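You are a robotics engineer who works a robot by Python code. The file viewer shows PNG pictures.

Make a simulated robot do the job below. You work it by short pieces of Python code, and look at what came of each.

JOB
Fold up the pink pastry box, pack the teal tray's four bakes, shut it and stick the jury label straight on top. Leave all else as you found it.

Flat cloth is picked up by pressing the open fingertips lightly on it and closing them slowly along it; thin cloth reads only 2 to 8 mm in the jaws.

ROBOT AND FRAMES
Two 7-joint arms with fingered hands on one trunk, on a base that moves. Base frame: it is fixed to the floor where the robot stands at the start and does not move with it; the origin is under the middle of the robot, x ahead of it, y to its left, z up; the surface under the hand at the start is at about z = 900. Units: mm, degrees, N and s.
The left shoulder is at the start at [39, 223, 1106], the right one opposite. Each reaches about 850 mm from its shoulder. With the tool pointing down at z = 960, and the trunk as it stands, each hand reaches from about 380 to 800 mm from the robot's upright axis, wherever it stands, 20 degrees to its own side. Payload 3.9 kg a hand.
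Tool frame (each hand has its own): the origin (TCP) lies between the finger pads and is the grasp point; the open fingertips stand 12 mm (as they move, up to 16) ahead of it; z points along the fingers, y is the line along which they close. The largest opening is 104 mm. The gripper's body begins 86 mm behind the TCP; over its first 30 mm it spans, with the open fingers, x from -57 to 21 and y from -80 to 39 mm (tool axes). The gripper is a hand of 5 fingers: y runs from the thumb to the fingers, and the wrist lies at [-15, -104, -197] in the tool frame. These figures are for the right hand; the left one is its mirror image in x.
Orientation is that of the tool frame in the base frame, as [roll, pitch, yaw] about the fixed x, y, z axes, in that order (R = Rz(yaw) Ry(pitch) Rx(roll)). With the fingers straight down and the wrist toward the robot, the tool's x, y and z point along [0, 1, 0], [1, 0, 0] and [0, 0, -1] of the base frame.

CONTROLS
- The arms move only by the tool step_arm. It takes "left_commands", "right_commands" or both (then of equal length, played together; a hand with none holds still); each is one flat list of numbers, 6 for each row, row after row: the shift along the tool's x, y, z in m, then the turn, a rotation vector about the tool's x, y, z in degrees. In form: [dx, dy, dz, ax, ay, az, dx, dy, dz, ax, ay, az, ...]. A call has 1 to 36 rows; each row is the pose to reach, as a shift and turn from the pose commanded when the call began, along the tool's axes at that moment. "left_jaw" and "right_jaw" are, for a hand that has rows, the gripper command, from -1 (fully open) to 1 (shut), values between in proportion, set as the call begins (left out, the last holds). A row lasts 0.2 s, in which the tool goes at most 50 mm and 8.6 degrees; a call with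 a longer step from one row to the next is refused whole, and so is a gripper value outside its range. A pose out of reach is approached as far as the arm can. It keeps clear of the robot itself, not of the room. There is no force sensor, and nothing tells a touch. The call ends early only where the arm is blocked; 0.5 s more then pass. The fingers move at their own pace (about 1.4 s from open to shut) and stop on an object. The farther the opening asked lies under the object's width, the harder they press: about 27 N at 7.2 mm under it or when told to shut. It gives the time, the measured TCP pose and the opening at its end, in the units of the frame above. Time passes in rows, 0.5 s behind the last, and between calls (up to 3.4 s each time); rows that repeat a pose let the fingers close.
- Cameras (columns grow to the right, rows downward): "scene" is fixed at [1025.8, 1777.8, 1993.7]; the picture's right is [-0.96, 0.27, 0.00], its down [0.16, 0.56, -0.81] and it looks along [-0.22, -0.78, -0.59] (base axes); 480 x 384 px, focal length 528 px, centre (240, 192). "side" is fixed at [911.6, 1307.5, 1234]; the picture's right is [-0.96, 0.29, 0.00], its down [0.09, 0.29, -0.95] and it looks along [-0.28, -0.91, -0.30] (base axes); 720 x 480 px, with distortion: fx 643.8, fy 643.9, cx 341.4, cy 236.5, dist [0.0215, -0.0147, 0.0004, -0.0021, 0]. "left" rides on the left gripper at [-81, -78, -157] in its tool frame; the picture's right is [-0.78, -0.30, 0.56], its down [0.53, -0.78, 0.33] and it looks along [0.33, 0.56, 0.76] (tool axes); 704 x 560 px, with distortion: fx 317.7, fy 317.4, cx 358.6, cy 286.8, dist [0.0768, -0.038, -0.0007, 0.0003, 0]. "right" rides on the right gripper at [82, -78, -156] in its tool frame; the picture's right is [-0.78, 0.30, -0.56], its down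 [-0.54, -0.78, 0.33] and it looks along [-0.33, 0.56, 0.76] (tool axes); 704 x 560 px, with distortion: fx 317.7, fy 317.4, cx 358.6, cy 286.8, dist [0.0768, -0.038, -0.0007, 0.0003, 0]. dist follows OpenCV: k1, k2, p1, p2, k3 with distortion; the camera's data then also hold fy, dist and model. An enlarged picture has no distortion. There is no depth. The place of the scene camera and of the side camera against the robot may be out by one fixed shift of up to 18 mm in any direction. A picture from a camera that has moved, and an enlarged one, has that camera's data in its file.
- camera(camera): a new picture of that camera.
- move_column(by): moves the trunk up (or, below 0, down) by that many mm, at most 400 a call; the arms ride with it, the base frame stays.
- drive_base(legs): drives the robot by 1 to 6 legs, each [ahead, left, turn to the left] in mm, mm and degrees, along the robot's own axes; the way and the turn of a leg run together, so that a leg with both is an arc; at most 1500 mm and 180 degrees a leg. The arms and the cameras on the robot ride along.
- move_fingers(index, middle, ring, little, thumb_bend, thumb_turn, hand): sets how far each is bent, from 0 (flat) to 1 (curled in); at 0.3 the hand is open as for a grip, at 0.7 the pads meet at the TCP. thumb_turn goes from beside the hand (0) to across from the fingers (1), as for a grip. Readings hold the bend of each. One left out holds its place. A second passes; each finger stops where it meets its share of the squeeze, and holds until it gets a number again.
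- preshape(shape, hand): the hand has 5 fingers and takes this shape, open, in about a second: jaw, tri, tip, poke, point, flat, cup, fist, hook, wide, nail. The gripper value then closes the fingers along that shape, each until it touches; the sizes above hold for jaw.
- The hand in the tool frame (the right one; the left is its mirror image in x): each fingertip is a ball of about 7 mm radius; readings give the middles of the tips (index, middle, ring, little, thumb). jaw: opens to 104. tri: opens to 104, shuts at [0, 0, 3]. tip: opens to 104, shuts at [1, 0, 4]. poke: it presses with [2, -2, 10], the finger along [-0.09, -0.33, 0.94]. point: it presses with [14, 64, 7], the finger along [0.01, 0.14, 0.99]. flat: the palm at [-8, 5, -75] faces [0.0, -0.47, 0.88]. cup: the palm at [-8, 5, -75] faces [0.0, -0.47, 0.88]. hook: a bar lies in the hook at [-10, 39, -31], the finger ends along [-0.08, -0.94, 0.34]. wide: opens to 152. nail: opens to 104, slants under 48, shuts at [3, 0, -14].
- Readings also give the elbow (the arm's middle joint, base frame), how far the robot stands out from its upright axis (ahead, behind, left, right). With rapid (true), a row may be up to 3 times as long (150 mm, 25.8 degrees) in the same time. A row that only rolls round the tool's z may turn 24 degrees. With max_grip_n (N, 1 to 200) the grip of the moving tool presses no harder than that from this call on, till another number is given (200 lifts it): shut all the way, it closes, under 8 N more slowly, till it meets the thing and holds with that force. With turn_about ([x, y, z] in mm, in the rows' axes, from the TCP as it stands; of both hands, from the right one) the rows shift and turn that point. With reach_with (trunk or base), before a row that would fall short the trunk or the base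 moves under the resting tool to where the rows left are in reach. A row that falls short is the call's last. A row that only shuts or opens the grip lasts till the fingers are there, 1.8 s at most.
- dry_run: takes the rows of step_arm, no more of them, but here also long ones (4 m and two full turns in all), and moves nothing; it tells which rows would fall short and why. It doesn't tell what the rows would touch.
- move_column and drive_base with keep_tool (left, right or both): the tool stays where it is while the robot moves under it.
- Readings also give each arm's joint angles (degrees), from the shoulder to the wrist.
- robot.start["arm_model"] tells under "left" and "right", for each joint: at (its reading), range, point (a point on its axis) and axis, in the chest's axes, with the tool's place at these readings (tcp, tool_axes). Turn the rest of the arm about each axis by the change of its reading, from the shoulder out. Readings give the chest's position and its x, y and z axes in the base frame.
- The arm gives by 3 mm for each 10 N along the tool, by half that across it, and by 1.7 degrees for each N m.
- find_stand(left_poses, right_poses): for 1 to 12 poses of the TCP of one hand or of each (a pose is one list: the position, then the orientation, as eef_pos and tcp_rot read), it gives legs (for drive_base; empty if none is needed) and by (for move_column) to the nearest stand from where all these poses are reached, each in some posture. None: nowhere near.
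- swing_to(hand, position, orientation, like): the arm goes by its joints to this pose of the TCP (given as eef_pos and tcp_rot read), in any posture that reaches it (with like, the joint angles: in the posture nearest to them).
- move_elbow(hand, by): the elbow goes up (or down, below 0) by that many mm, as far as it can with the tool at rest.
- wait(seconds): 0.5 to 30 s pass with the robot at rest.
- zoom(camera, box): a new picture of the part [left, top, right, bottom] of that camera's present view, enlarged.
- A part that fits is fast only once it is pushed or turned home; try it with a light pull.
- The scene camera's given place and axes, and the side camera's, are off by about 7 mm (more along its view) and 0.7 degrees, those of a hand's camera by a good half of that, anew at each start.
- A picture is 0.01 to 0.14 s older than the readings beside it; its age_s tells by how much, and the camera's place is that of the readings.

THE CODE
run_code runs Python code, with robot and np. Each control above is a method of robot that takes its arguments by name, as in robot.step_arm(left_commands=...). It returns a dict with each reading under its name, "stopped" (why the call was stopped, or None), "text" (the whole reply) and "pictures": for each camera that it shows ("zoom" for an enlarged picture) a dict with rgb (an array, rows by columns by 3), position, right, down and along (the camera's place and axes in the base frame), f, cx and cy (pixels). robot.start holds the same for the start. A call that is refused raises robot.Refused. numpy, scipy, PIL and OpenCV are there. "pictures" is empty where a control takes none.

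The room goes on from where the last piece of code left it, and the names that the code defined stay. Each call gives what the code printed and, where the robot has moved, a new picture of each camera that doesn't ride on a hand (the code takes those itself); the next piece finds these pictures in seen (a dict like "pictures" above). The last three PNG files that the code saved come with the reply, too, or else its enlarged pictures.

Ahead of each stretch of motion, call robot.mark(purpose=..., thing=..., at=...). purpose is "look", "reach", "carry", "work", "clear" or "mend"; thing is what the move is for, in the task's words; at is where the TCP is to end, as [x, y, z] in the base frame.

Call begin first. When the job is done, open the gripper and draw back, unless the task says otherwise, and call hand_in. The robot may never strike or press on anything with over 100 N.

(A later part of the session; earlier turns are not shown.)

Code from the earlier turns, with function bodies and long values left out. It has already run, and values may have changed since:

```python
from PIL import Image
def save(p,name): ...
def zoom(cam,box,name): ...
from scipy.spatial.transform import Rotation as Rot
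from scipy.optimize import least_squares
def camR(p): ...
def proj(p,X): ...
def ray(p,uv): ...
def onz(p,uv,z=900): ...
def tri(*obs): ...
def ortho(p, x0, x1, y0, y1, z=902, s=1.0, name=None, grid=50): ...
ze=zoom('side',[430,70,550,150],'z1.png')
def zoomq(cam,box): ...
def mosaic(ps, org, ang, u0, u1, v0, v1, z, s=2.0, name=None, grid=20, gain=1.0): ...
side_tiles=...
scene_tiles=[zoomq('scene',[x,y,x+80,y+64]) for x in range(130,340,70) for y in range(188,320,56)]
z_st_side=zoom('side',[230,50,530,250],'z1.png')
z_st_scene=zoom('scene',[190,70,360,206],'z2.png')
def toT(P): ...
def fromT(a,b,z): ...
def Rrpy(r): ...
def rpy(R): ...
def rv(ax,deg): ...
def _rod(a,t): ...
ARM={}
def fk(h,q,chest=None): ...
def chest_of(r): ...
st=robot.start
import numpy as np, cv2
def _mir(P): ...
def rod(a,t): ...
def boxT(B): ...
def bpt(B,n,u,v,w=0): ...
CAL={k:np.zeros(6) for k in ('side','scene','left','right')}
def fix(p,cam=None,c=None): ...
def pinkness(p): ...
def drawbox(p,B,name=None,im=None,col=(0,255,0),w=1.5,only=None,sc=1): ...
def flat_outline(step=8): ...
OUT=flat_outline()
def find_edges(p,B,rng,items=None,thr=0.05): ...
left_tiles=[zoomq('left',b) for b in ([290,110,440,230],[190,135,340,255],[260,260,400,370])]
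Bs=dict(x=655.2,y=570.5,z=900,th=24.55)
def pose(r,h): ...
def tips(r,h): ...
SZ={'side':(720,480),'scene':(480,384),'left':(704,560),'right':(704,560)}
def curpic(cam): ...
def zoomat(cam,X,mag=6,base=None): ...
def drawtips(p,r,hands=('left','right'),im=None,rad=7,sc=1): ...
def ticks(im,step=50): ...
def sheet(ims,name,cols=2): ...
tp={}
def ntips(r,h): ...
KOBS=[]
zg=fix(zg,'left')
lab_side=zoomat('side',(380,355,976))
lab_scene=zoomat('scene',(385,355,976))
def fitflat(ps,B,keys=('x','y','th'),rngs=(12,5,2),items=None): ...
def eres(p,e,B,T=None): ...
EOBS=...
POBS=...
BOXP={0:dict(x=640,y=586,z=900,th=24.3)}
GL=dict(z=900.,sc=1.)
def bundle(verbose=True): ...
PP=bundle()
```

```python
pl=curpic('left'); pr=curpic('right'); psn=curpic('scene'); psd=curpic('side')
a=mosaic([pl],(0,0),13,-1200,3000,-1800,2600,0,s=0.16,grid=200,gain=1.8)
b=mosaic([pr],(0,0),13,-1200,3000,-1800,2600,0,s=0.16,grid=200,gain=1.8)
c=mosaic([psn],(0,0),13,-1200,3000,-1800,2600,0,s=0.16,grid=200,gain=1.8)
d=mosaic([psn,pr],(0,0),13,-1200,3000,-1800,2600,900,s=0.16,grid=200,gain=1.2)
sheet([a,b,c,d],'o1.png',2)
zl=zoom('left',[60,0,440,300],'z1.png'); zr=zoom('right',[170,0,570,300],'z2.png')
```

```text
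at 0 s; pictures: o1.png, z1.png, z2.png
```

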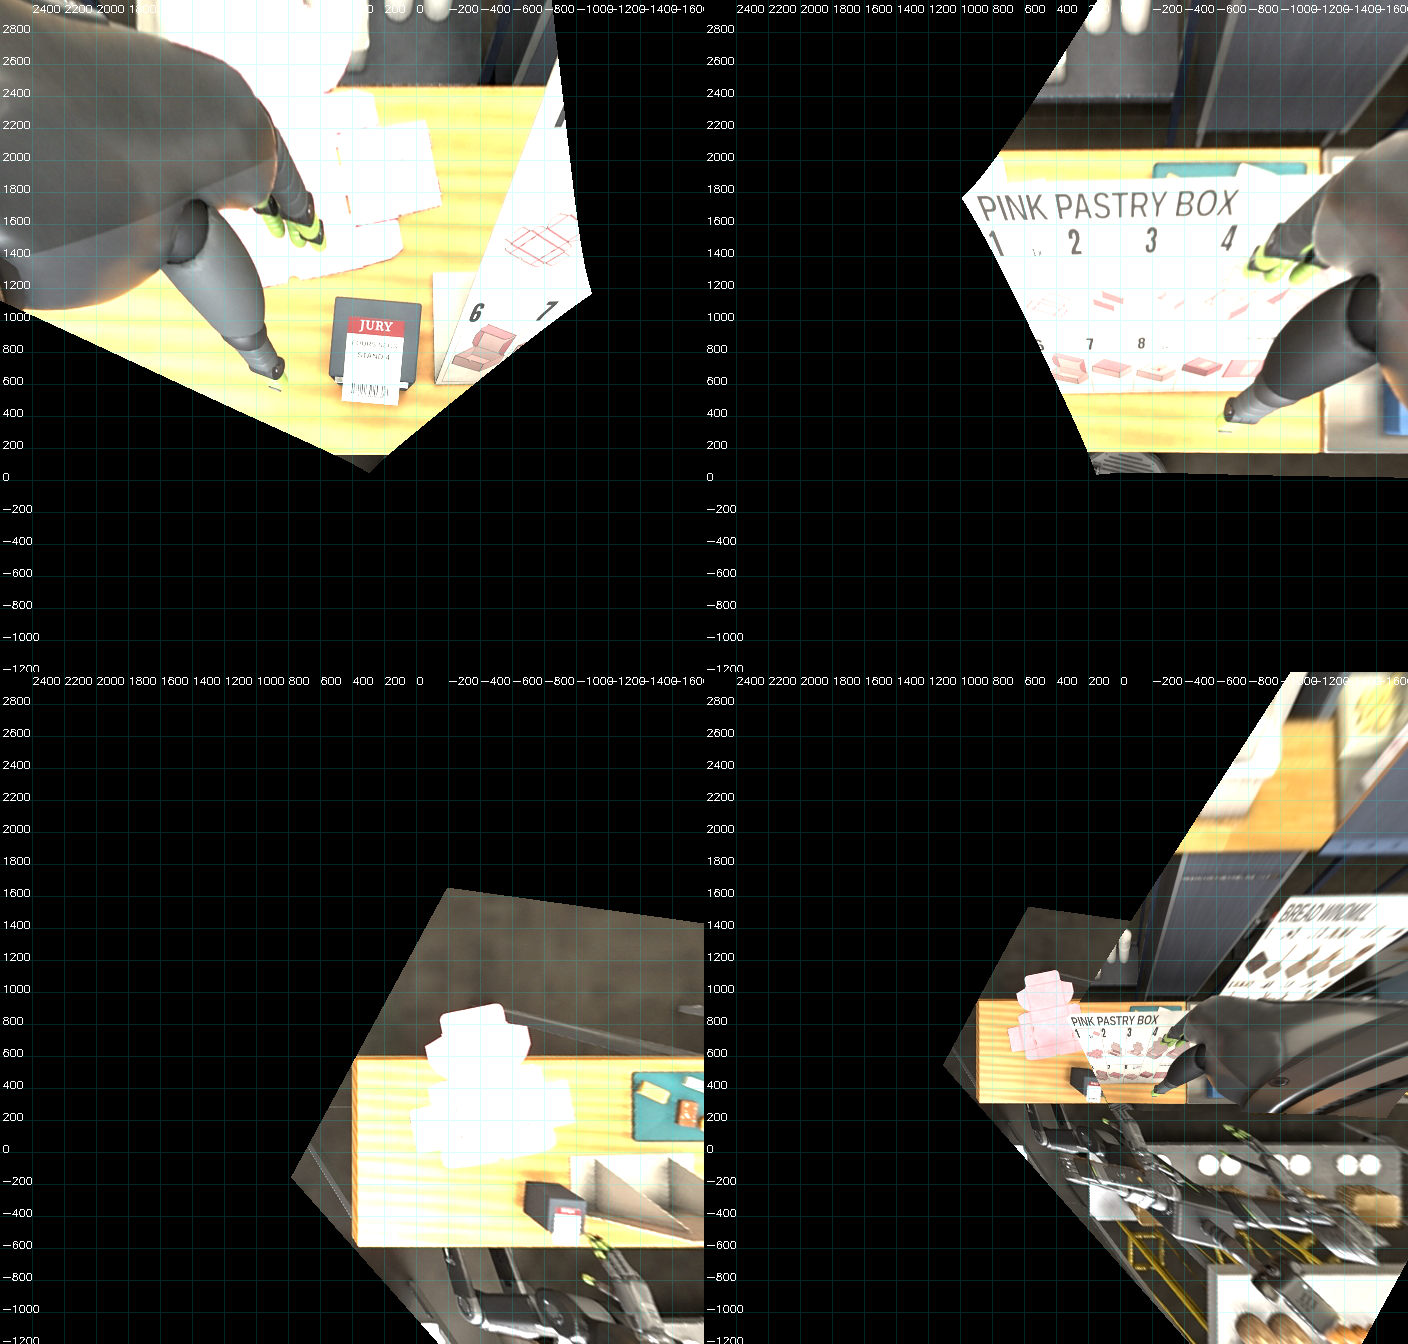

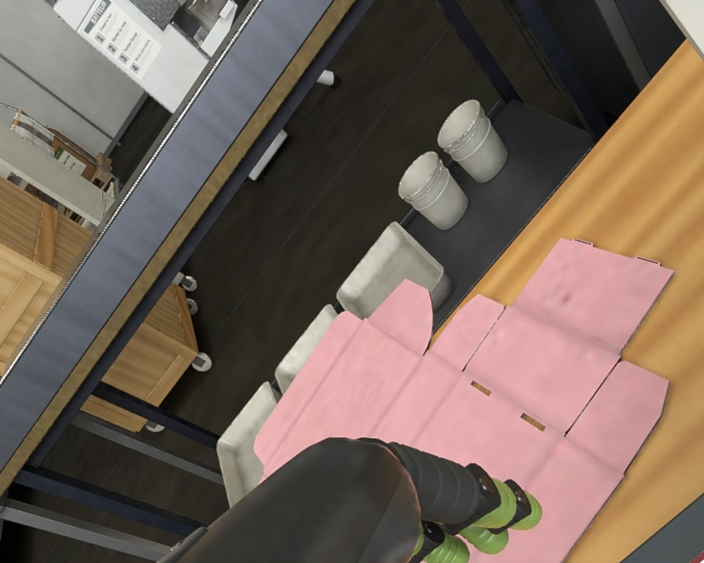

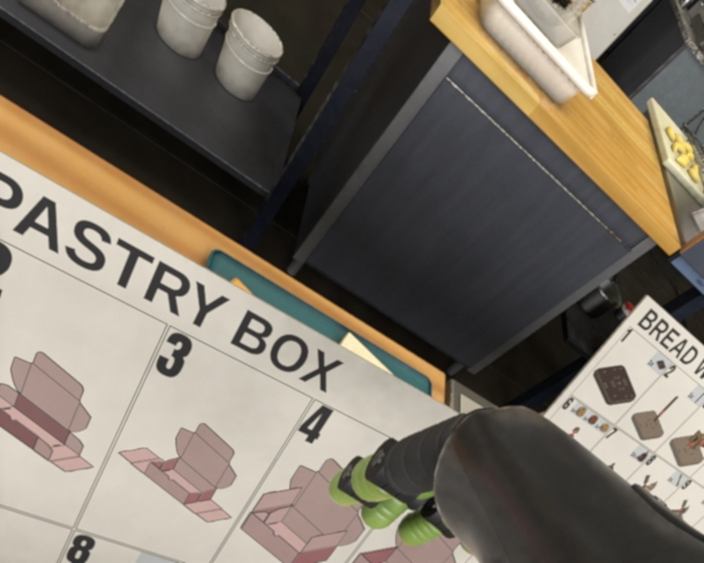

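```python
zr=zoom('right',[0,470,240,560],'z1.png')
zs1=zoom('scene',[360,130,480,384],'z2.png')
for z in (150,250,350):
    print(z,[onz(pr,uv,z)[:2].round().tolist() for uv in [(0,535),(40,505),(100,505),(160,512),(178,535),(182,558)]])
for uv in [(455,237),(465,215),(460,150),(420,175),(430,384)]:
    print(uv,[toT(onz(psn,uv,z)).round().tolist() for z in (0,200,850)])
for uv in [(400,57),(480,42),(425,130),(466,128)]:
    print(uv,[toT(onz(psn,uv,z)).round().tolist() for z in (200,900)])
```

```text
150 [[83.0, 179.0], [162.0, 143.0], [197.0, 25.0], [219.0, -119.0], [184.0, -193.0], [141.0, -232.0]]
250 [[106.0, 172.0], [178.0, 139.0], [211.0, 31.0], [231.0, -101.0], [199.0, -169.0], [159.0, -204.0]]
350 [[129.0, 166.0], [195.0, 135.0], [224.0, 37.0], [243.0, -83.0], [213.0, -145.0], [177.0, -177.0]]
(455, 237) [[-801.0, 37.0, 0.0], [-581.0, 185.0, 200.0], [136.0, 665.0, 850.0]]
(465, 215) [[-1013.0, -83.0, 0.0], [-771.0, 77.0, 200.0], [15.0, 596.0, 850.0]]
(460, 150) [[-1577.0, -650.0, 0.0], [-1279.0, -433.0, 200.0], [-308.0, 271.0, 850.0]]
(420, 175) [[-1087.0, -543.0, 0.0], [-837.0, -337.0, 200.0], [-27.0, 333.0, 850.0]]
(430, 384) [[34.0, 688.0, 0.0], [170.0, 771.0, 200.0], [615.0, 1038.0, 850.0]]
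(400, 57) [[-2060.0, -1867.0, 200.0], [-709.0, -547.0, 900.0]]
(480, 42) [[-3004.0, -1795.0, 200.0], [-1284.0, -503.0, 900.0]]
(425, 130) [[-1273.0, -743.0, 200.0], [-230.0, 137.0, 900.0]]
(466, 128) [[-1546.0, -628.0, 200.0], [-396.0, 207.0, 900.0]]
at 0 s; pictures: z1.png, z2.png
```

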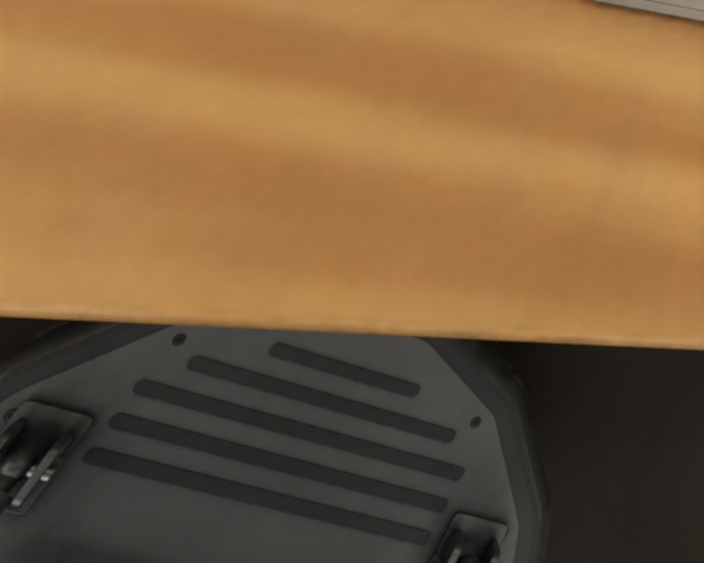

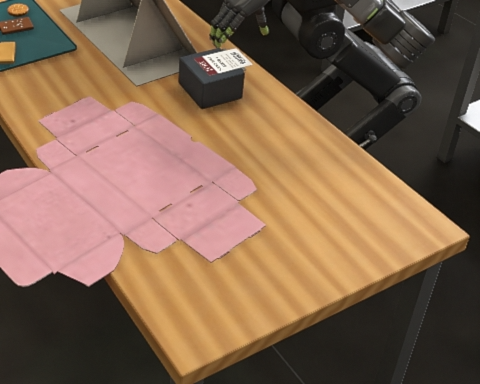

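```python
def toolplane(p,uv,r,h,x):
    P,R=pose(r,h); d=R.T@ray(p,uv); o=R.T@(p['position']-P); return o+d*(x-o[0])/d[0]
zeF=fix(ze,'side')
for n,uv,x in [('ring tip',(190,385),28),('ring DIP',(207,322),35),('ring PIP',(241,211),36),('ring MCP',(327,50),26),('little tip',(245,314),43),('little DIP',(287,267),50),('little PIP',(337,192),51),('little MCP',(402,52),42),('mid MCP',(262,47),10),('thumb tip',(540,357),0),('th IP',(538,280),8),('th MP',(492,150),0),('th nail',(577,360),0),('th nail end',(575,372),0)]:
    print(n,toolplane(zeF,uv,st,'left',x))
zh=fix(zoomq('side',[420,0,620,150]),'side')
im=np.asarray(zh['rgb']).astype(float); im=np.clip(im*2.2,0,255).astype(np.uint8)
P,R=pose(st,'left')
def gridplane(im,p,P,R,x,ys,zs):
    for y in ys:
        uv=proj(p,np.array([[x,y,zs[0]],[x,y,zs[-1]]])@R.T+P); cv2.line(im,tuple(uv[0].astype(int)),tuple(uv[1].astype(int)),(0,200,200),1); cv2.putText(im,str(y),tuple(uv[1].astype(int)),0,0.4,(255,255,0),1)
    for z in zs:
        uv=proj(p,np.array([[x,ys[0],z],[x,ys[-1],z]])@R.T+P); cv2.line(im,tuple(uv[0].astype(int)),tuple(uv[1].astype(int)),(0,200,200),1); cv2.putText(im,str(z),tuple((uv[1]-[30,0]).astype(int)),0,0.4,(255,255,0),1)
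    return im
a=gridplane(np.ascontiguousarray(im),zh,P,R,30,list(range(-140,81,20)),list(range(-200,21,20)))
zh2=fix(zoomq('side',[310,0,430,80]),'side'); P2,R2=pose(st,'right')
b=gridplane(np.ascontiguousarray(np.clip(np.asarray(zh2['rgb'])*2.2,0,255).astype(np.uint8)),zh2,P2,R2,0,list(range(-100,81,20)),list(range(-100,21,20)))
sheet([a,b],'o1.png',1)
zz=zoom('scene',[290,0,400,170],'t.png'); Image.fromarray(np.clip(cv2.resize(np.asarray(zoomq('scene',[240,0,380,112])['rgb']),None,fx=2,fy=2,interpolation=cv2.INTER_CUBIC)*1.5,0,255).astype(np.uint8)).save('o2.png')
Image.fromarray(np.clip(cv2.resize(np.asarray(zoomq('scene',[290,80,400,168])['rgb']),None,fx=2,fy=2,interpolation=cv2.INTER_CUBIC)*1.5,0,255).astype(np.uint8)).save('o3.png')
```

```text
ring tip [28.  60.7  0.6]
ring DIP [ 35.   60.8 -16.2]
ring PIP [ 36.   53.9 -43.4]
ring MCP [ 26.   27.3 -81.1]
little tip [ 43.   54.8 -19. ]
little DIP [ 50.   47.9 -31.1]
little PIP [ 51.   36.1 -49.1]
little MCP [ 42.   15.6 -81.5]
mid MCP [ 10.   36.6 -81. ]
thumb tip [  0.  -58.5   2.3]
th IP [  8.  -50.6 -19.4]
th MP [  0.  -38.5 -52.7]
th nail [  0.  -70.    3.6]
th nail end [  0.  -69.7   6.8]
at 0 s; pictures: t.png, o2.png, o3.png
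```

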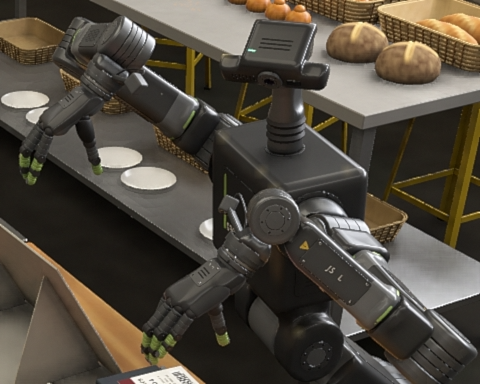

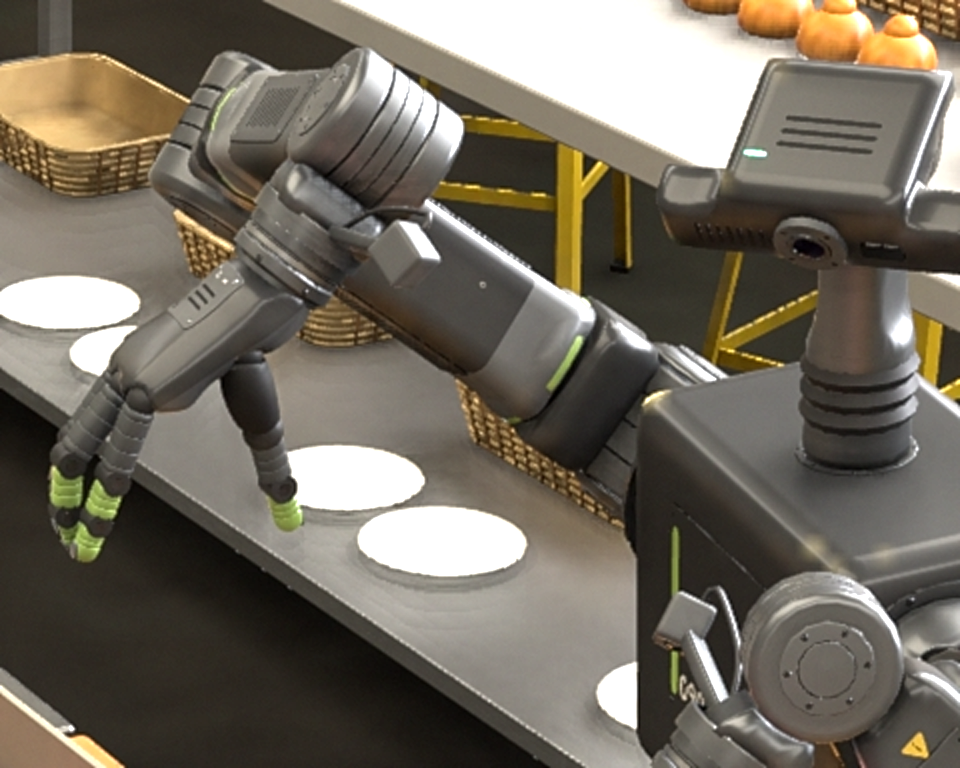

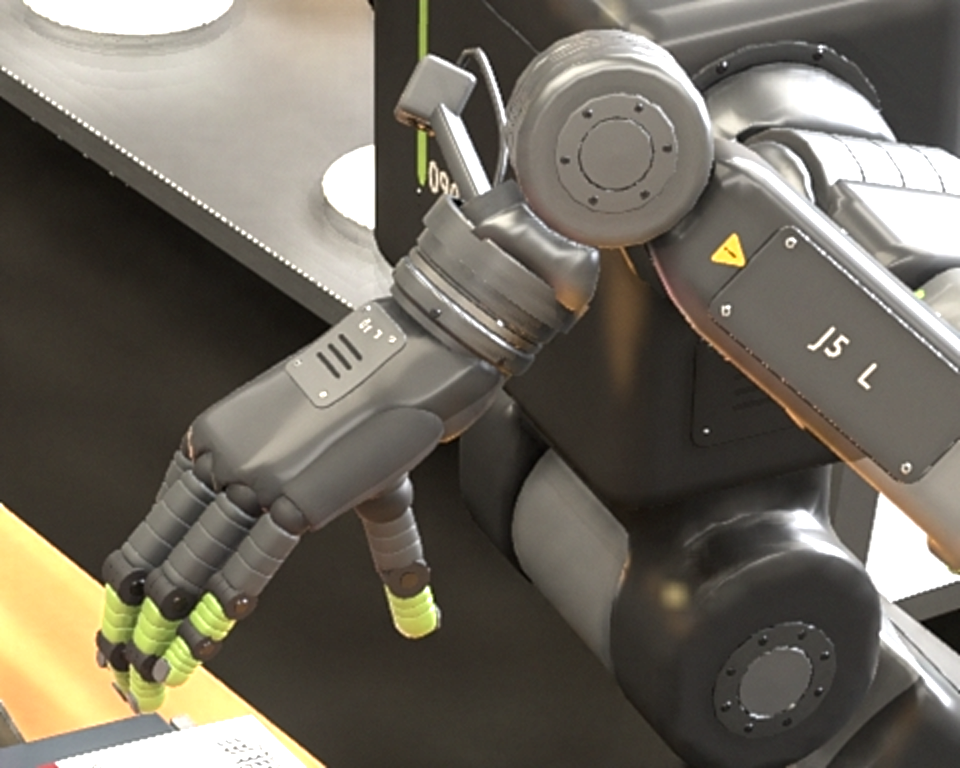

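View /workdir/runs/start0/o1.png

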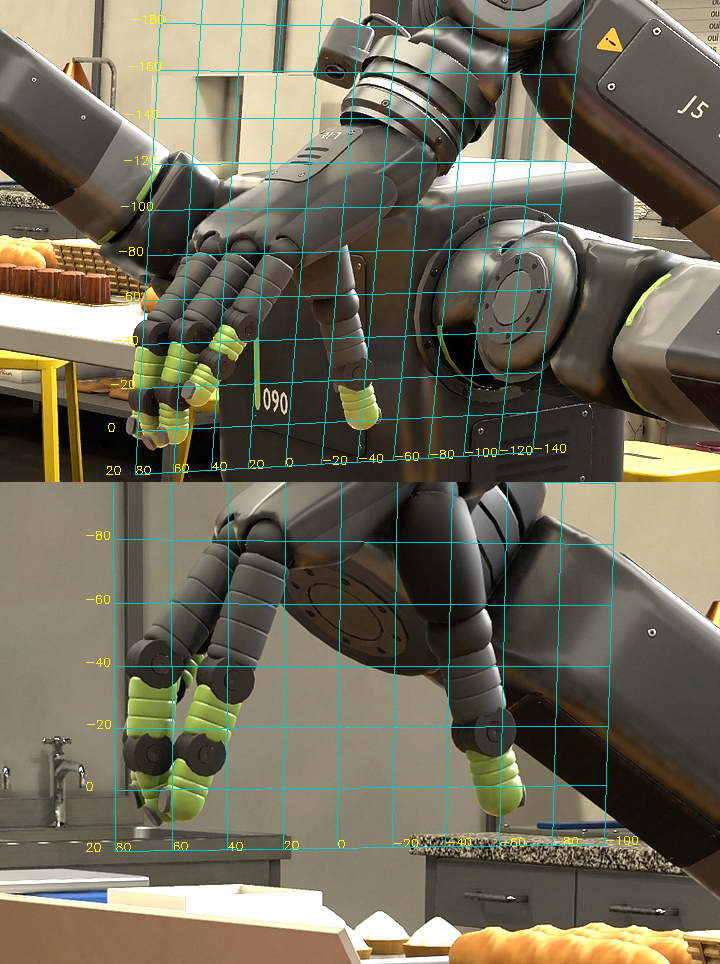

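```python
lib2=r'''
from scipy.spatial.transform import Slerp
RDOWN=np.array([[0,1,0],[1,0,0],[0,0,-1.]])
def ori(heading,yaw=0,pitch=0,roll=0):
    # fingers down, tool y along heading+yaw. pitch>0: tool z leans toward +y (wrist drops on thumb side). roll>0: tool z leans toward tool +x
    return rv([0,0,1],heading+yaw)@RDOWN@rv([1,0,0],-pitch)@rv([0,1,0],roll) if True else None
def ik(h,p,R,chest,q0,it=60,wn=0.0):
    q=np.array(q0,float); rng=ARM[h]['rng']
    for k in range(it):
        pp,RR,pts,axs=fk(h,q,chest)
        e=np.concatenate([(p-pp)/300,Rot.from_matrix(R@RR.T).as_rotvec()])
        if np.linalg.norm(e)<2e-4: break
        J=np.vstack([np.cross(axs,pp-pts).T/300,axs.T])
        w=np.ones(7)
        for rep in range(3):
            Jw=J*w; dq=w*(Jw.T@np.linalg.solve(Jw@Jw.T+1e-3*np.eye(6),e)); dq=np.degrees(dq); dq*=min(1,15/max(np.abs(dq).max(),1e-9))
            bad=((q+dq<rng[:,0]+3)&(dq<0))|((q+dq>rng[:,1]-3)&(dq>0))
            if not bad.any(): break
            w[bad]=0
        q=np.clip(q+dq,rng[:,0]+3,rng[:,1]-3)
    return q,np.linalg.norm(e),pts
def chest_at(x,y,hd,dz=0,pitch=5.8):
    return (np.array([x,y,1109.6+dz]),rv([0,0,1],hd)@rv([0,1,0],pitch))
def iksols(h,p,R,chest,n=24,seed=0):
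    rs=np.random.RandomState(seed); rng=ARM[h]['rng']; out=[]
    for i in range(n):
        q0=rng[:,0]+(rng[:,1]-rng[:,0])*(0.15+0.7*rs.rand(7))
        q,e,pts=ik(h,p,R,chest,q0)
        if e<2e-3: out.append((np.minimum(q-rng[:,0],rng[:,1]-q).min(),q,pts))
    return sorted(out,key=lambda a:-a[0])
'''
open('armlib.py','w').write(lib2); exec(lib2)
print(ori(0,0,20,0)[:,2],ori(0,0,0,20)[:,2])
rb=fromT(55,660,0); 
for dz in (0,100):
    ch=chest_at(rb[0],rb[1],13,dz); print('dz',dz)
    for name,h,P,R in [('drag0','right',(745,450,912),ori(13,25)),('drag1','right',(620,690,912),ori(13,14)),('front','right',(490,630,925),ori(13,0,30)),('frontup','right',(600,630,960),ori(13,0,0)),
        ('Rside','right',(630,410,925),ori(13,90,25)),('Rroll','right',(630,550,930),ori(13,90,0)),('Lside','left',(630,930,925),ori(13,-90,25)),('holdL','left',(640,720,912),ori(13,-45,0)),('holdL90','left',(640,720,912),ori(13,-90,10)),('back','right',(860,560,915),ori(13,10,-10))]:
        s=iksols(h,fromT(*P),R,ch,12)
        print(name,len(s),*( (round(s[0][0]),s[0][1].round(),toT(s[0][2][3]).round()) if s else ()))
```

```text
[ 0.3  0.  -0.9] [ 0.   0.3 -0.9]
dz 0
drag0 8 40 [ 75.  25. -41.  61.  54. -75.  -5.] [ 382.  310. 1010.]
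drag1 7 33 [ 114.   12. -114.   89. -108.   55. -107.] [ 405.  386. 1199.]
front 6 10 [ 16. -11. -39. 134. -38. -87.  18.] [164. 511. 794.]
frontup 4 31 [ 124.   18. -116.   98. -104.   63.  -94.] [ 379.  350. 1245.]
Rside 5 21 [ 105.   40. -126.   50.   -1.   80.   77.] [ 352.  234. 1138.]
Rroll 5 46 [100.  30. -95.  66. -54.  69. 119.] [ 386.  287. 1128.]
Lside 5 21 [ 104.   41. -126.   45.   -0.   84.   75.] [ 353. 1081. 1134.]
holdL 7 29 [ 64.  17. -38.  86.  52. -86.  -3.] [373. 967. 956.]
holdL90 5 39 [ 103.   26. -108.   62.  -32.   59.  107.] [ 396. 1006. 1137.]
back 0
dz 100
drag0 8 46 [ 66.  23. -41.  57.  52. -64.  -8.] [ 366.  317. 1065.]
drag1 7 30 [ 102.   10. -117.   86. -122.   51.  -99.] [ 419.  394. 1234.]
front 6 17 [ 40.  23. -73. 127. -25. -95.  70.] [274. 327. 953.]
frontup 7 30 [ 110.   18. -117.   98. -120.   62.  -86.] [ 404.  352. 1277.]
Rside 6 25 [ 68.  35. -49.  41. 120. -90. -94.] [ 344.  259. 1086.]
Rroll 6 34 [  99.   27. -113.   64.  -41.   56.  107.] [ 394.  301. 1214.]
Lside 6 21 [ 69.  35. -49.  34. 119. -94. -97.] [ 349. 1055. 1094.]
holdL 8 45 [ 59.  22. -49.  83.  54. -70.  -2.] [ 351.  992. 1035.]
holdL90 5 39 [ 67.  19. -51.  57.  95. -76. -67.] [ 376.  974. 1068.]
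back 0
at 0 s; pictures: none, as the robot has not moved
```

```python
LAST={}
def show(r,keys=()):
    global LAST
    LAST=r
    print('t',r['t'],'stopped:',r['stopped'],'| base',r['robot x, y, heading'],'chest',r['chest position'])
    for h in ('left','right'):
        print(h,'T',toT(r[h+'_eef_pos']),'rot',r[h+'_tcp_rot'],'w',r[h+'_width'],r[h+'_shape'],'q',np.round(r[h+'_joint angles']).astype(int).tolist(),'elbT',toT(r[h+'_elbow']).round())
    for k in keys: print(k,r[k])
    known=('t:','left_','right_','trunk travel','robot x','stands out','chest ')
    for l in r['text'].split('\n'):
        if not l.startswith(known): print('>>',l)
def leg_to(cur,tgt):
    th=np.radians(tgt[2]-cur[2]); d=np.array(tgt[:2])-np.array(cur[:2]); a=np.radians(cur[2])+th/2
    k=1 if abs(th)<1e-6 else (th/2)/np.sin(th/2)
    return [float(k*(d[0]*np.cos(a)+d[1]*np.sin(a))),float(k*(-d[0]*np.sin(a)+d[1]*np.cos(a))),float(tgt[2]-cur[2])]
robot.mark(purpose='reach',thing='pink pastry box blank',at=fromT(745,450,913).tolist())
r=robot.move_column(by=80); show(r)
g=fromT(40,330,0)
r=robot.drive_base(legs=[leg_to(r['robot x, y, heading'],[g[0],g[1],13])]); show(r,['stands out'])
pl1=curpic('left'); pr1=curpic('right'); save(pl1,'l.png'); save(pr1,'r.png'); r1=r
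```

```text
t 1.6 stopped: None | base [0.8, 0.2, -0.0] chest [-21.7, 2.6, 1189.9]
left T [ 458.4  322.9 1164.9] rot [179.8, 0.0, 89.9] w 103.4 jaw q [25, 96, 8, 116, 92, -82, 27] elbT [ 145.  530. 1229.]
right T [ 429.3  -80.7 1272.4] rot [-179.8, -0.1, 90.1] w 103.4 jaw q [124, 14, -77, 89, -95, 101, -105] elbT [ 219. -339. 1366.]
t 4.7 stopped: None | base [-37.1, 322.6, 12.8] chest [-56.1, 317.3, 1188.7]
left T [ 408.9  738.  1165.5] rot [179.8, -0.1, 103.1] w 103.4 jaw q [24, 96, 8, 116, 92, -82, 27] elbT [  57.  871. 1233.]
right T [ 473.7  339.  1274.5] rot [-179.9, -0.2, 103.2] w 103.4 jaw q [124, 14, -77, 89, -95, 101, -105] elbT [ 328.   38. 1368.]
stands out [512.0, 365.0, 619.0, 346.0]
at 5 s; pictures: scene, side, l.png, r.png
```

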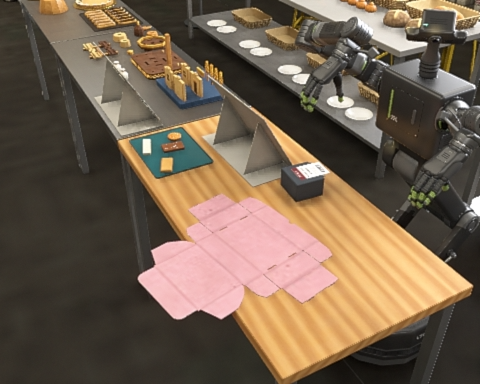

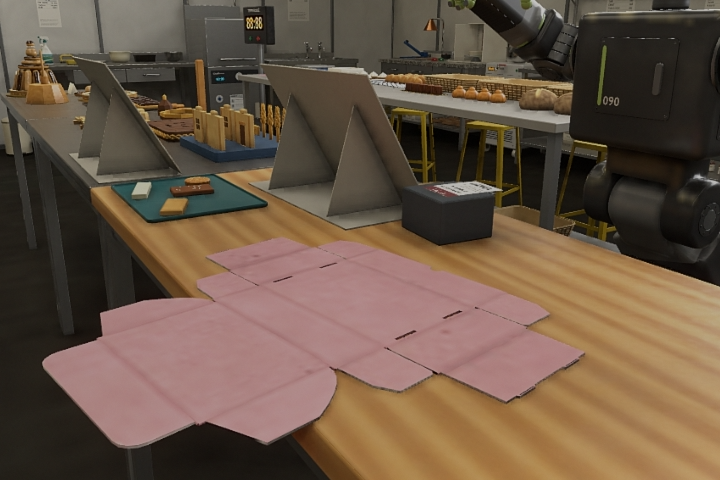

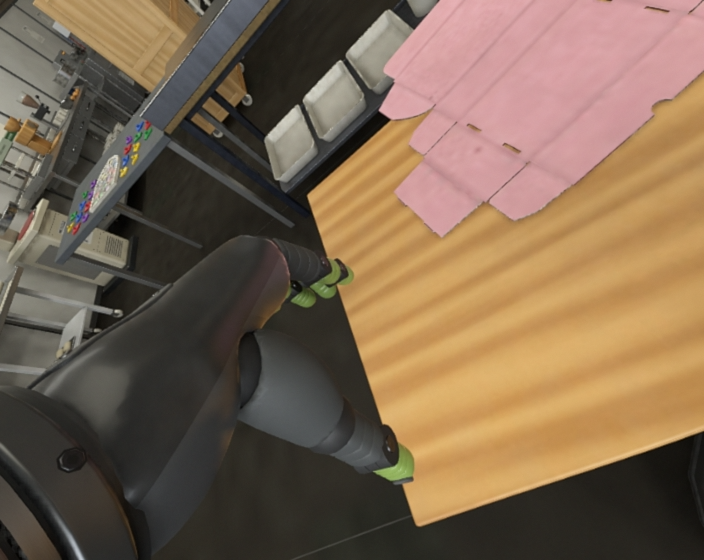

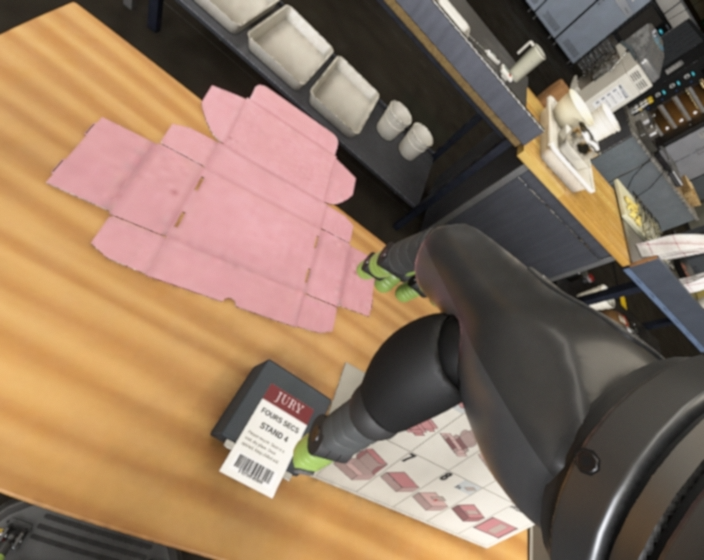

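```python
def tiles_for(cam,B,mag=2.5,base=None,pts=None):
    base=base or curpic(cam); W,H=SZ[cam]; T=boxT(B)
    X=pts if pts is not None else np.array([T[n][0]@np.array([x[0],x[1],1.5])+T[n][1] for n,x,_,_ in OUT])
    uv=proj(base,X); uv=uv[(uv[:,0]>0)&(uv[:,0]<W)&(uv[:,1]>0)&(uv[:,1]<H)]
    out=[]; w,h=W/mag,H/mag
    while len(uv)>3 and len(out)<8:
        i=np.argmin(uv[:,0]); near=uv[uv[:,0]<uv[i,0]+w*0.85]; x0=np.clip(uv[i,0]-w*0.07,0,W-w); y0=np.clip(near[:,1].min()-h*0.07,0,H-h)
        m=(uv[:,0]>=x0)&(uv[:,0]<=x0+w)&(uv[:,1]>=y0)&(uv[:,1]<=y0+h)
        if m.sum()>2: out.append(fix(zoomq(cam,[x0,y0,x0+w,y0+h]),cam))
        if not m.any(): break
        uv=uv[~m]
    return out
B0=dict(BOXP[0])
for cam in ('left','right'):
    ts=tiles_for(cam,B0); B,E,f=fitflat(ts,B0,rngs=(8,3,2)); print(cam,len(ts),{k:round(v,2) for k,v in B.items()},len(f),np.median(np.abs(f)))
    EOBS+=[(p,cam,0,e) for p,e in E if e]
PP=bundle()
zb_=fix(zoomq('scene',[340,280,480,384]),'scene'); save(zb_,'z1.png')
print(toT(r['robot x, y, heading']*np.array([1,1,0])))
pl1=fix(pl1); print([toT(onz(pl1,uv,900)).round().tolist() for uv in [(417,525),(308,194),(703,430)]])
im=np.ascontiguousarray(np.clip(np.asarray(zb_['rgb'])*1.8,0,255).astype(np.uint8)); c=np.array(r['robot x, y, heading'][:2])
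for z,col in ((50,(255,0,0)),(250,(0,255,0))):
    for rad in (270,320):
        uv=proj(zb_,np.array([[c[0]+rad*np.cos(a),c[1]+rad*np.sin(a),z] for a in np.linspace(0,6.3,80)])); cv2.polylines(im,[uv.astype(np.int32)],False,col,1)
uv=proj(zb_,np.array([fromT(365,830,0),fromT(365,830,860)])); cv2.polylines(im,[uv.astype(np.int32)],False,(0,0,255),1)
Image.fromarray(cv2.resize(im,None,fx=1.6,fy=1.6)).save('z1.png')
```

```text
left 3 {'x': 642.17, 'y': 586.65, 'z': np.float64(900.32), 'th': 24.09, 'sc': np.float64(1.0)} 209 0.24826750612168222
right 3 {'x': 640.86, 'y': 580.45, 'z': np.float64(900.32), 'th': 24.23, 'sc': np.float64(1.0)} 237 0.4311483467746572
side [-0.04, -0.56, -0.09, 9.77, 3.62, -11.47]
scene [-0.28, 0.16, -0.06, 4.11, 4.58, 0.75]
left [0.1, -0.0, -0.29, -0.21, -4.42, -0.65]
right [-0.13, 0.29, -0.15, 6.9, -3.98, -0.67]
z 899.6057503712726 +- 0.40327987360284395 sc 1.00477210726344 +- 0.0005638404392323988 xy sd [0.5 0.6]
{0: {'x': 641.16, 'y': 584.68, 'z': 899.61, 'th': 24.05, 'sc': 1.0}}
[[-0.   0.3 -0.3 -1.3 -2.   0.5  0.3 -1.1 -0.9 -0.5 -1.2 -0.9 -0.7 -0.6 -0.6  0.2 -0.4]
 [-0.2 -0.4 -0.6  0.2 -0.5 -0.3  0.8  0.7  0.6 -1.  -0.7 -0.6  0.7  2.4  2.1  1.9  2.4]]
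[[-0.5  0.3  0.1 -0.1 -0.8  0.1 -0.   0.3 -0.1 -0.8  0.1 -0.1  0.5 -0.5  0.3 -0.3  0.6 -0.6]
 [-0.6  0.7  0.1 -0.4  0.1  1.2  0.3 -0.1 -0.3 -0.1 -0.   0.6 -0.   0.   0.  -0.  -0.1  0.1]]
0.22927135354086983
[ 36.4 322.7   0. ]
[[312.0, 881.0, 900.0], [948.0, 878.0, 900.0], [309.0, 587.0, 900.0]]
at 5 s; pictures: z1.png
```

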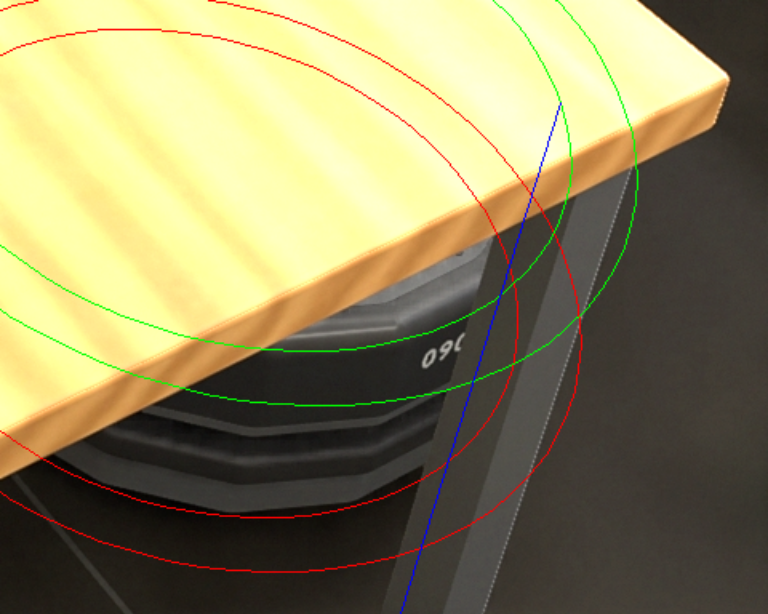

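```python
g=fromT(58,645,0)
r=robot.drive_base(legs=[leg_to(r['robot x, y, heading'],[g[0],g[1],13])]); show(r,['stands out'])
print(toT(r['robot x, y, heading']*np.array([1,1,0])))
pl2=curpic('left'); pr2=curpic('right'); save(pr2,'r.png'); r2=r
ts2=tiles_for('right',BOXP[0]); B,E2,f=fitflat(ts2,BOXP[0],rngs=(8,3,2)); print({k:round(float(v),2) for k,v in B.items()},len(f),np.median(np.abs(f)))
```

```text
t 7.6 stopped: None | base [-92.2, 641.9, 13.6] chest [-109.9, 638.3, 1189.6]
left T [ 425.5 1064.9 1164.5] rot [179.8, 0.1, 103.5] w 103.4 jaw q [25, 96, 8, 116, 92, -82, 27] elbT [  74. 1194. 1230.]
right T [ 491.1  666.2 1274.2] rot [-179.9, 0.1, 103.6] w 103.4 jaw q [124, 14, -77, 89, -95, 101, -105] elbT [ 348.  364. 1365.]
stands out [512.0, 365.0, 621.0, 343.0]
[ 54.6 646.2   0. ]
{'x': 640.52, 'y': 584.75, 'z': 899.61, 'th': 24.39, 'sc': 1.0} 115 0.32893692504481536
at 8 s; pictures: scene, side, r.png
```

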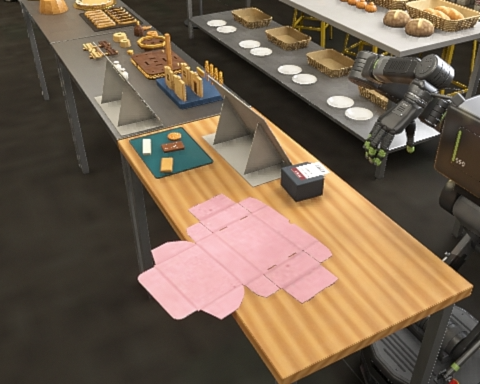

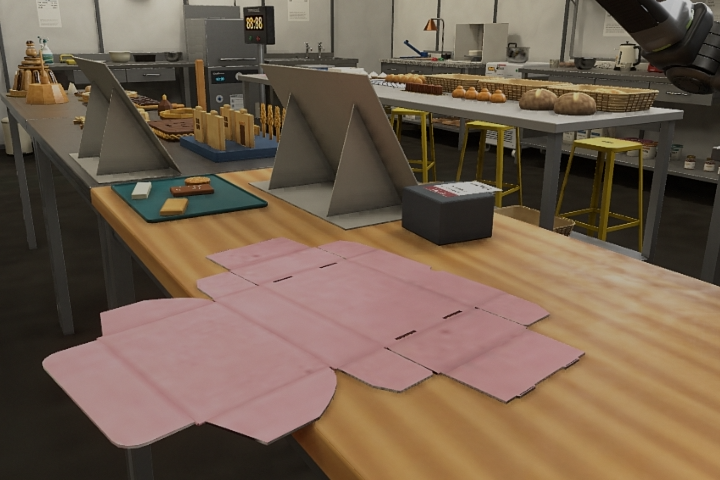

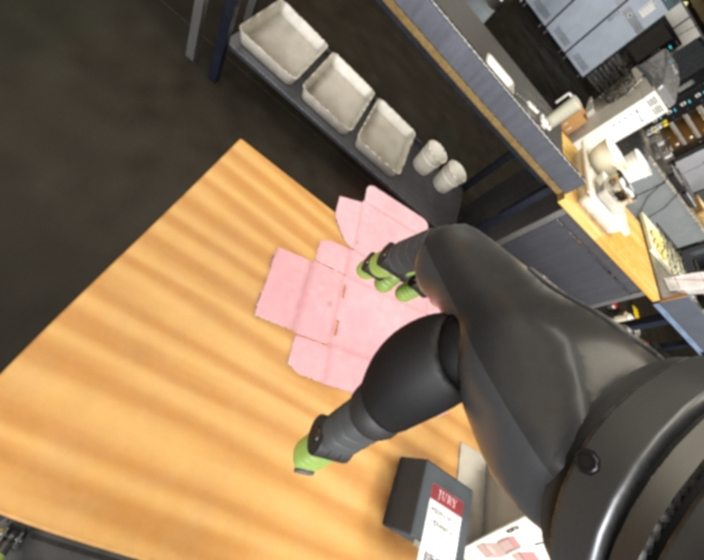

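```python
lib3=r'''
CMD={}
def sync(r=None,hands=('left','right')):
    r=r or LAST
    for h in hands: CMD[h]=pose(r,h)
def angd(Ra,Rb): return np.degrees(np.linalg.norm(Rot.from_matrix(Ra.T@Rb).as_rotvec()))
def dense(start,wps,v=40,w=7.5,rnd=0.6):
    # wps: (p,R[,v]) ; returns dense timed path in row units, corners rounded
    P=[np.array(start[0],float)]; Rs=[start[1]]; t=[0.]
    for k in wps:
        vv=k[2] if len(k)>2 else v
        dt=max(np.linalg.norm(k[0]-P[-1])/vv,angd(Rs[-1],k[1])/w,1e-3)
        P.append(np.array(k[0],float)); Rs.append(k[1]); t.append(t[-1]+dt)
    P=np.array(P); t=np.array(t); sl=Slerp(t,Rot.from_matrix(np.array(Rs)))
    def at(s):
        hw=min(rnd,s,t[-1]-s); ss=np.clip(s+np.linspace(-hw,hw,7),0,t[-1])
        return np.array([np.interp(ss,t,P[:,i]).mean() for i in range(3)]), sl(ss).mean().as_matrix()
    return at,t[-1]
def sample(at,T,N,ease=True):
    a=min(1.5,N/3) if ease else 1e-6; out=[]
    for i in range(1,N+1):
        x=i; tot=N-a
        s=x*x/(2*a) if x<a else (x-a/2 if x<=N-a else tot-(N-x)**2/(2*a))
        out.append(at(T*min(s/tot,1)))
    return out
def plan(left=None,right=None,v=40,w=7.5,rnd=0.6,N=None,ease=True):
    D={h:dense(CMD[h],x,v,w,rnd) for h,x in (('left',left),('right',right)) if x}
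    T=max(d[1] for d in D.values()); n=max(int(np.ceil(T+(min(1.5,T/2) if ease else 0)-1e-6)),N or 1)
    return {h:sample(d[0],d[1],n,ease) for h,d in D.items()}
def rows_of(h,ps):
    p0,R0=CMD[h]; out=[]
    for p,R in ps: out+=list(R0.T@(p-p0)/1000)+list(np.degrees(Rot.from_matrix(R0.T@R).as_rotvec()))
    return [float(x) for x in out]
def dry(pl):
    r=robot.dry_run(**{h+'_commands':rows_of(h,ps[:36]) for h,ps in pl.items()}); print('DRY',r['text']); return r
def play(pl,jaw={},quiet=False,**kw):
    global LAST
    n=len(next(iter(pl.values())))
    for i in range(0,n,36):
        a={h+'_commands':rows_of(h,ps[i:i+36]) for h,ps in pl.items()}
        if i==0: a.update({h+'_jaw':float(j) for h,j in jaw.items()})
        r=robot.step_arm(**a,**kw); LAST=r
        for h,ps in pl.items(): CMD[h]=(np.array(ps[i:i+36][-1][0]),np.array(ps[i:i+36][-1][1]))
        if r['stopped']: break
    if not quiet or r['stopped']: show(r)
    for h in pl:
        p,R=pose(r,h); print(h,'rows',n,'meas-cmd T',toT(p-CMD[h][0]),'ang',round(angd(R,CMD[h][1]),2))
    if r['stopped']:
        sync(r,list(pl)); raise RuntimeError('stopped: '+str(r['stopped']))
    return r
def go(left=None,right=None,jaw={},v=40,w=7.5,rnd=0.6,N=None,ease=True,quiet=False,**kw):
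    return play(plan(left,right,v,w,rnd,N,ease),jaw,quiet,**kw)
def BW(B,u,v,z): 
    c,s=np.cos(np.radians(B['th'])),np.sin(np.radians(B['th'])); return np.array([B['x']+u*c-v*s,B['y']+u*s+v*c,B['z']+z])
def toB(B,P):
    c,s=np.cos(np.radians(B['th'])),np.sin(np.radians(B['th'])); d=np.asarray(P,float)-[B['x'],B['y'],B['z']]
    return np.stack([d[...,0]*c+d[...,1]*s,-d[...,0]*s+d[...,1]*c,d[...,2]],-1)
def mark(purpose,thing,at): robot.mark(purpose=purpose,thing=thing,at=[float(x) for x in at])
'''
open('movelib.py','w').write(lib3); exec(lib3)
sync()
B0=dict(x=641.0,y=585.0,z=900.0,th=24.2)
Rd=ori(B0['th'],15,0.7); Pd=BW(B0,-8,0,14)
print(toT(Pd))
pl=plan(right=[(Pd+[-20,15,110],Rd),(Pd+[0,0,18],Rd,25)])
dry(pl)
dry(plan(right=[(Pd+[-20,15,110],Rd),(Pd+[0,0,-4],Rd,25)]))
```

```text
[748.3 424.3 914. ]
DRY right hand would fall short: row 11, 12, 13, 14, 15, 16 (row 11: joint 7 at its end (1 is at the shoulder); short by 6.0 mm and 0.0 degrees; another posture of the arm reaches the last pose; with reach_with the robot looks for a place from which the rows are in reach)
right fingertips at the last pose, as now bent (base frame): [[676.0, 623.0, 929.0], [687.0, 611.0, 928.0], [698.0, 597.0, 932.0], [706.0, 584.0, 951.0], [589.0, 545.0, 928.0]]
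DRY right hand would fall short: row 11, 12, 13, 14, 15, 16, 17 (row 11: joint 7 at its end (1 is at the shoulder); short by 4.0 mm and 0.0 degrees; another posture of the arm reaches the last pose; with reach_with the robot looks for a place from which the rows are in reach)
right fingertips at the last pose, as now bent (base frame): [[676.0, 623.0, 907.0], [687.0, 611.0, 906.0], [698.0, 597.0, 910.0], [706.0, 584.0, 929.0], [589.0, 545.0, 906.0]]
at 8 s; pictures: scene, side
```

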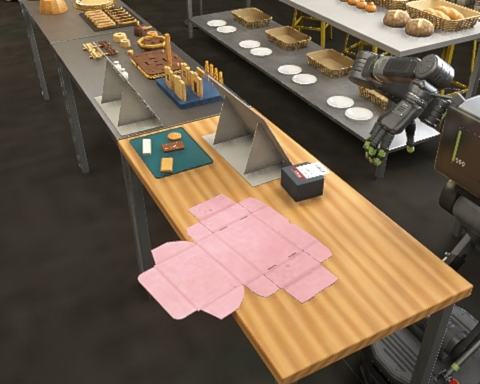

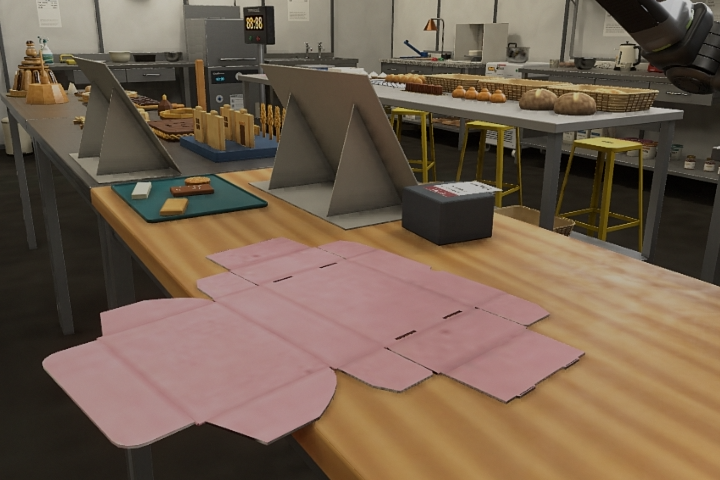

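```python
ch=chest_of(LAST); q0=np.array(LAST['right_joint angles'])
Pa=Pd+[-25,15,130]
q1,e,pts=ik('right',Pa,Rd,ch,[80,23,-50,57,52,-64,-8]); print(q1,e,toT(pts[3]))
for s in np.linspace(0,1,9):
    p,R,pts,_=fk('right',q0+(q1-q0)*s,ch); print(round(s,2),'tcp',toT(p).round(),'wr',toT(pts[5]).round(),'elb',toT(pts[3]).round(),'z',R[:,2])
```

```text
[ 77.3  26.7 -46.7  60.7  60.7 -75.9  -3.1] 3.087120184943159e-06 [ 372.3  290.3 1128.4]
0.0 tcp [ 492.  665. 1274.] wr [ 388.  648. 1471.] elb [ 349.  367. 1366.] z [-0.  0. -1.]
0.12 tcp [ 456.  758. 1288.] wr [ 427.  625. 1466.] elb [ 363.  357. 1338.] z [-0.5  0.4 -0.8]
0.25 tcp [ 444.  807. 1377.] wr [ 466.  598. 1454.] elb [ 374.  348. 1309.] z [-0.7  0.7 -0.1]
0.38 tcp [ 500.  785. 1486.] wr [ 504.  568. 1435.] elb [ 382.  338. 1278.] z [-0.5  0.7  0.6]
0.5 tcp [ 618.  700. 1538.] wr [ 540.  535. 1408.] elb [ 387.  329. 1248.] z [0.2 0.4 0.9]
0.62 tcp [ 747.  587. 1486.] wr [ 573.  500. 1375.] elb [ 388.  319. 1217.] z [0.8 0.1 0.6]
0.75 tcp [ 823.  493. 1343.] wr [ 601.  462. 1335.] elb [ 386.  309. 1187.] z [ 1.  -0.1 -0.1]
0.88 tcp [ 812.  447. 1172.] wr [ 623.  424. 1290.] elb [ 381.  300. 1157.] z [ 0.7 -0.1 -0.7]
1.0 tcp [ 727.  444. 1044.] wr [ 638.  384. 1240.] elb [ 372.  290. 1128.] z [ 0.  0. -1.]
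at 8 s; pictures: none, as the robot has not moved
```

```python
mark('reach','pink pastry box blank',Pd)
try:
    r=robot.swing_to(hand='right',position=Pa.tolist(),orientation=rpy(Rd).tolist(),like=q1.tolist()); show(r); sync(r,['right'])
    dry(plan(right=[(Pd+[0,0,-4],Rd,25)]))
except robot.Refused as e: print('refused',e)
```

```text
t 12.7 stopped: None | base [-92.2, 641.9, 13.6] chest [-110.8, 636.9, 1190.1]
left T [ 426.5 1063.4 1166.1] rot [179.8, 0.0, 103.4] w 103.4 jaw q [25, 95, 8, 116, 92, -82, 27] elbT [  76. 1194. 1228.]
right T [ 728.9  446.2 1043. ] rot [179.1, -0.1, 129.3] w 103.5 jaw q [77, 27, -47, 61, 60, -76, -3] elbT [ 371.  292. 1130.]
DRY every row is in reach
right fingertips at the last pose, as now bent (base frame): [[673.0, 621.0, 908.0], [685.0, 608.0, 908.0], [696.0, 595.0, 912.0], [703.0, 582.0, 931.0], [586.0, 542.0, 908.0]]
at 13 s; pictures: scene, side
```

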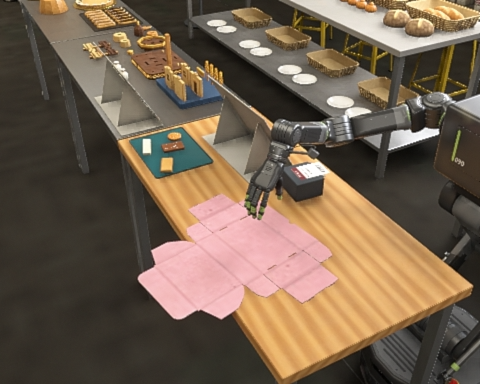

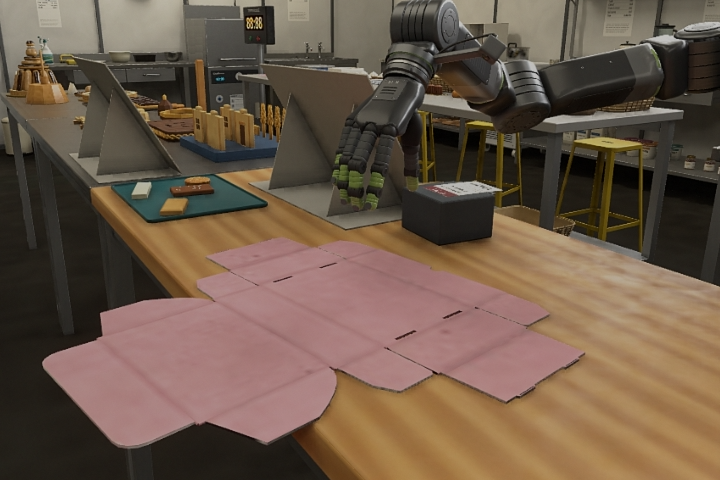

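```python
CMD['right']=(Pa,Rd)
r=go(right=[(Pd+[0,0,12],Rd,35)])
p=zoomat('side',pose(r,'right')[0],5); im=drawtips(p,r,['right']); 
p2=zoomat('scene',pose(r,'right')[0],6); im2=drawtips(p2,r,['right'])
sheet([im,im2],'o1.png'); print(r['right_fingertips'])
pr3=curpic('right'); drawbox(pr3,B0,'r.png'); r3=r; tpA=p; tpB=p2
```

```text
t 14.2 stopped: None | base [-92.2, 641.9, 13.6] chest [-110.7, 636.9, 1190.1]
left T [ 426.6 1063.4 1166.1] rot [179.8, 0.0, 103.4] w 103.4 jaw q [25, 95, 8, 116, 92, -82, 27] elbT [  76. 1194. 1228.]
right T [749.6 424.2 925.5] rot [179.1, -0.1, 129.3] w 103.5 jaw q [69, 24, -46, 50, 60, -63, -13] elbT [ 366.  304. 1083.]
>> right joints allow a turn about the tool's z of: [90.0, -20.0]
right rows 5 meas-cmd T [ 1.3 -0.  -0.5] ang 0.24
[[5.5, 58.1, 3.3], [-11.2, 58.8, 2.8], [-29.0, 59.6, -0.1], [-43.4, 57.2, -19.3], [0.4, -58.8, 1.2]]
at 14 s; pictures: scene, side, o1.png, r.png
```

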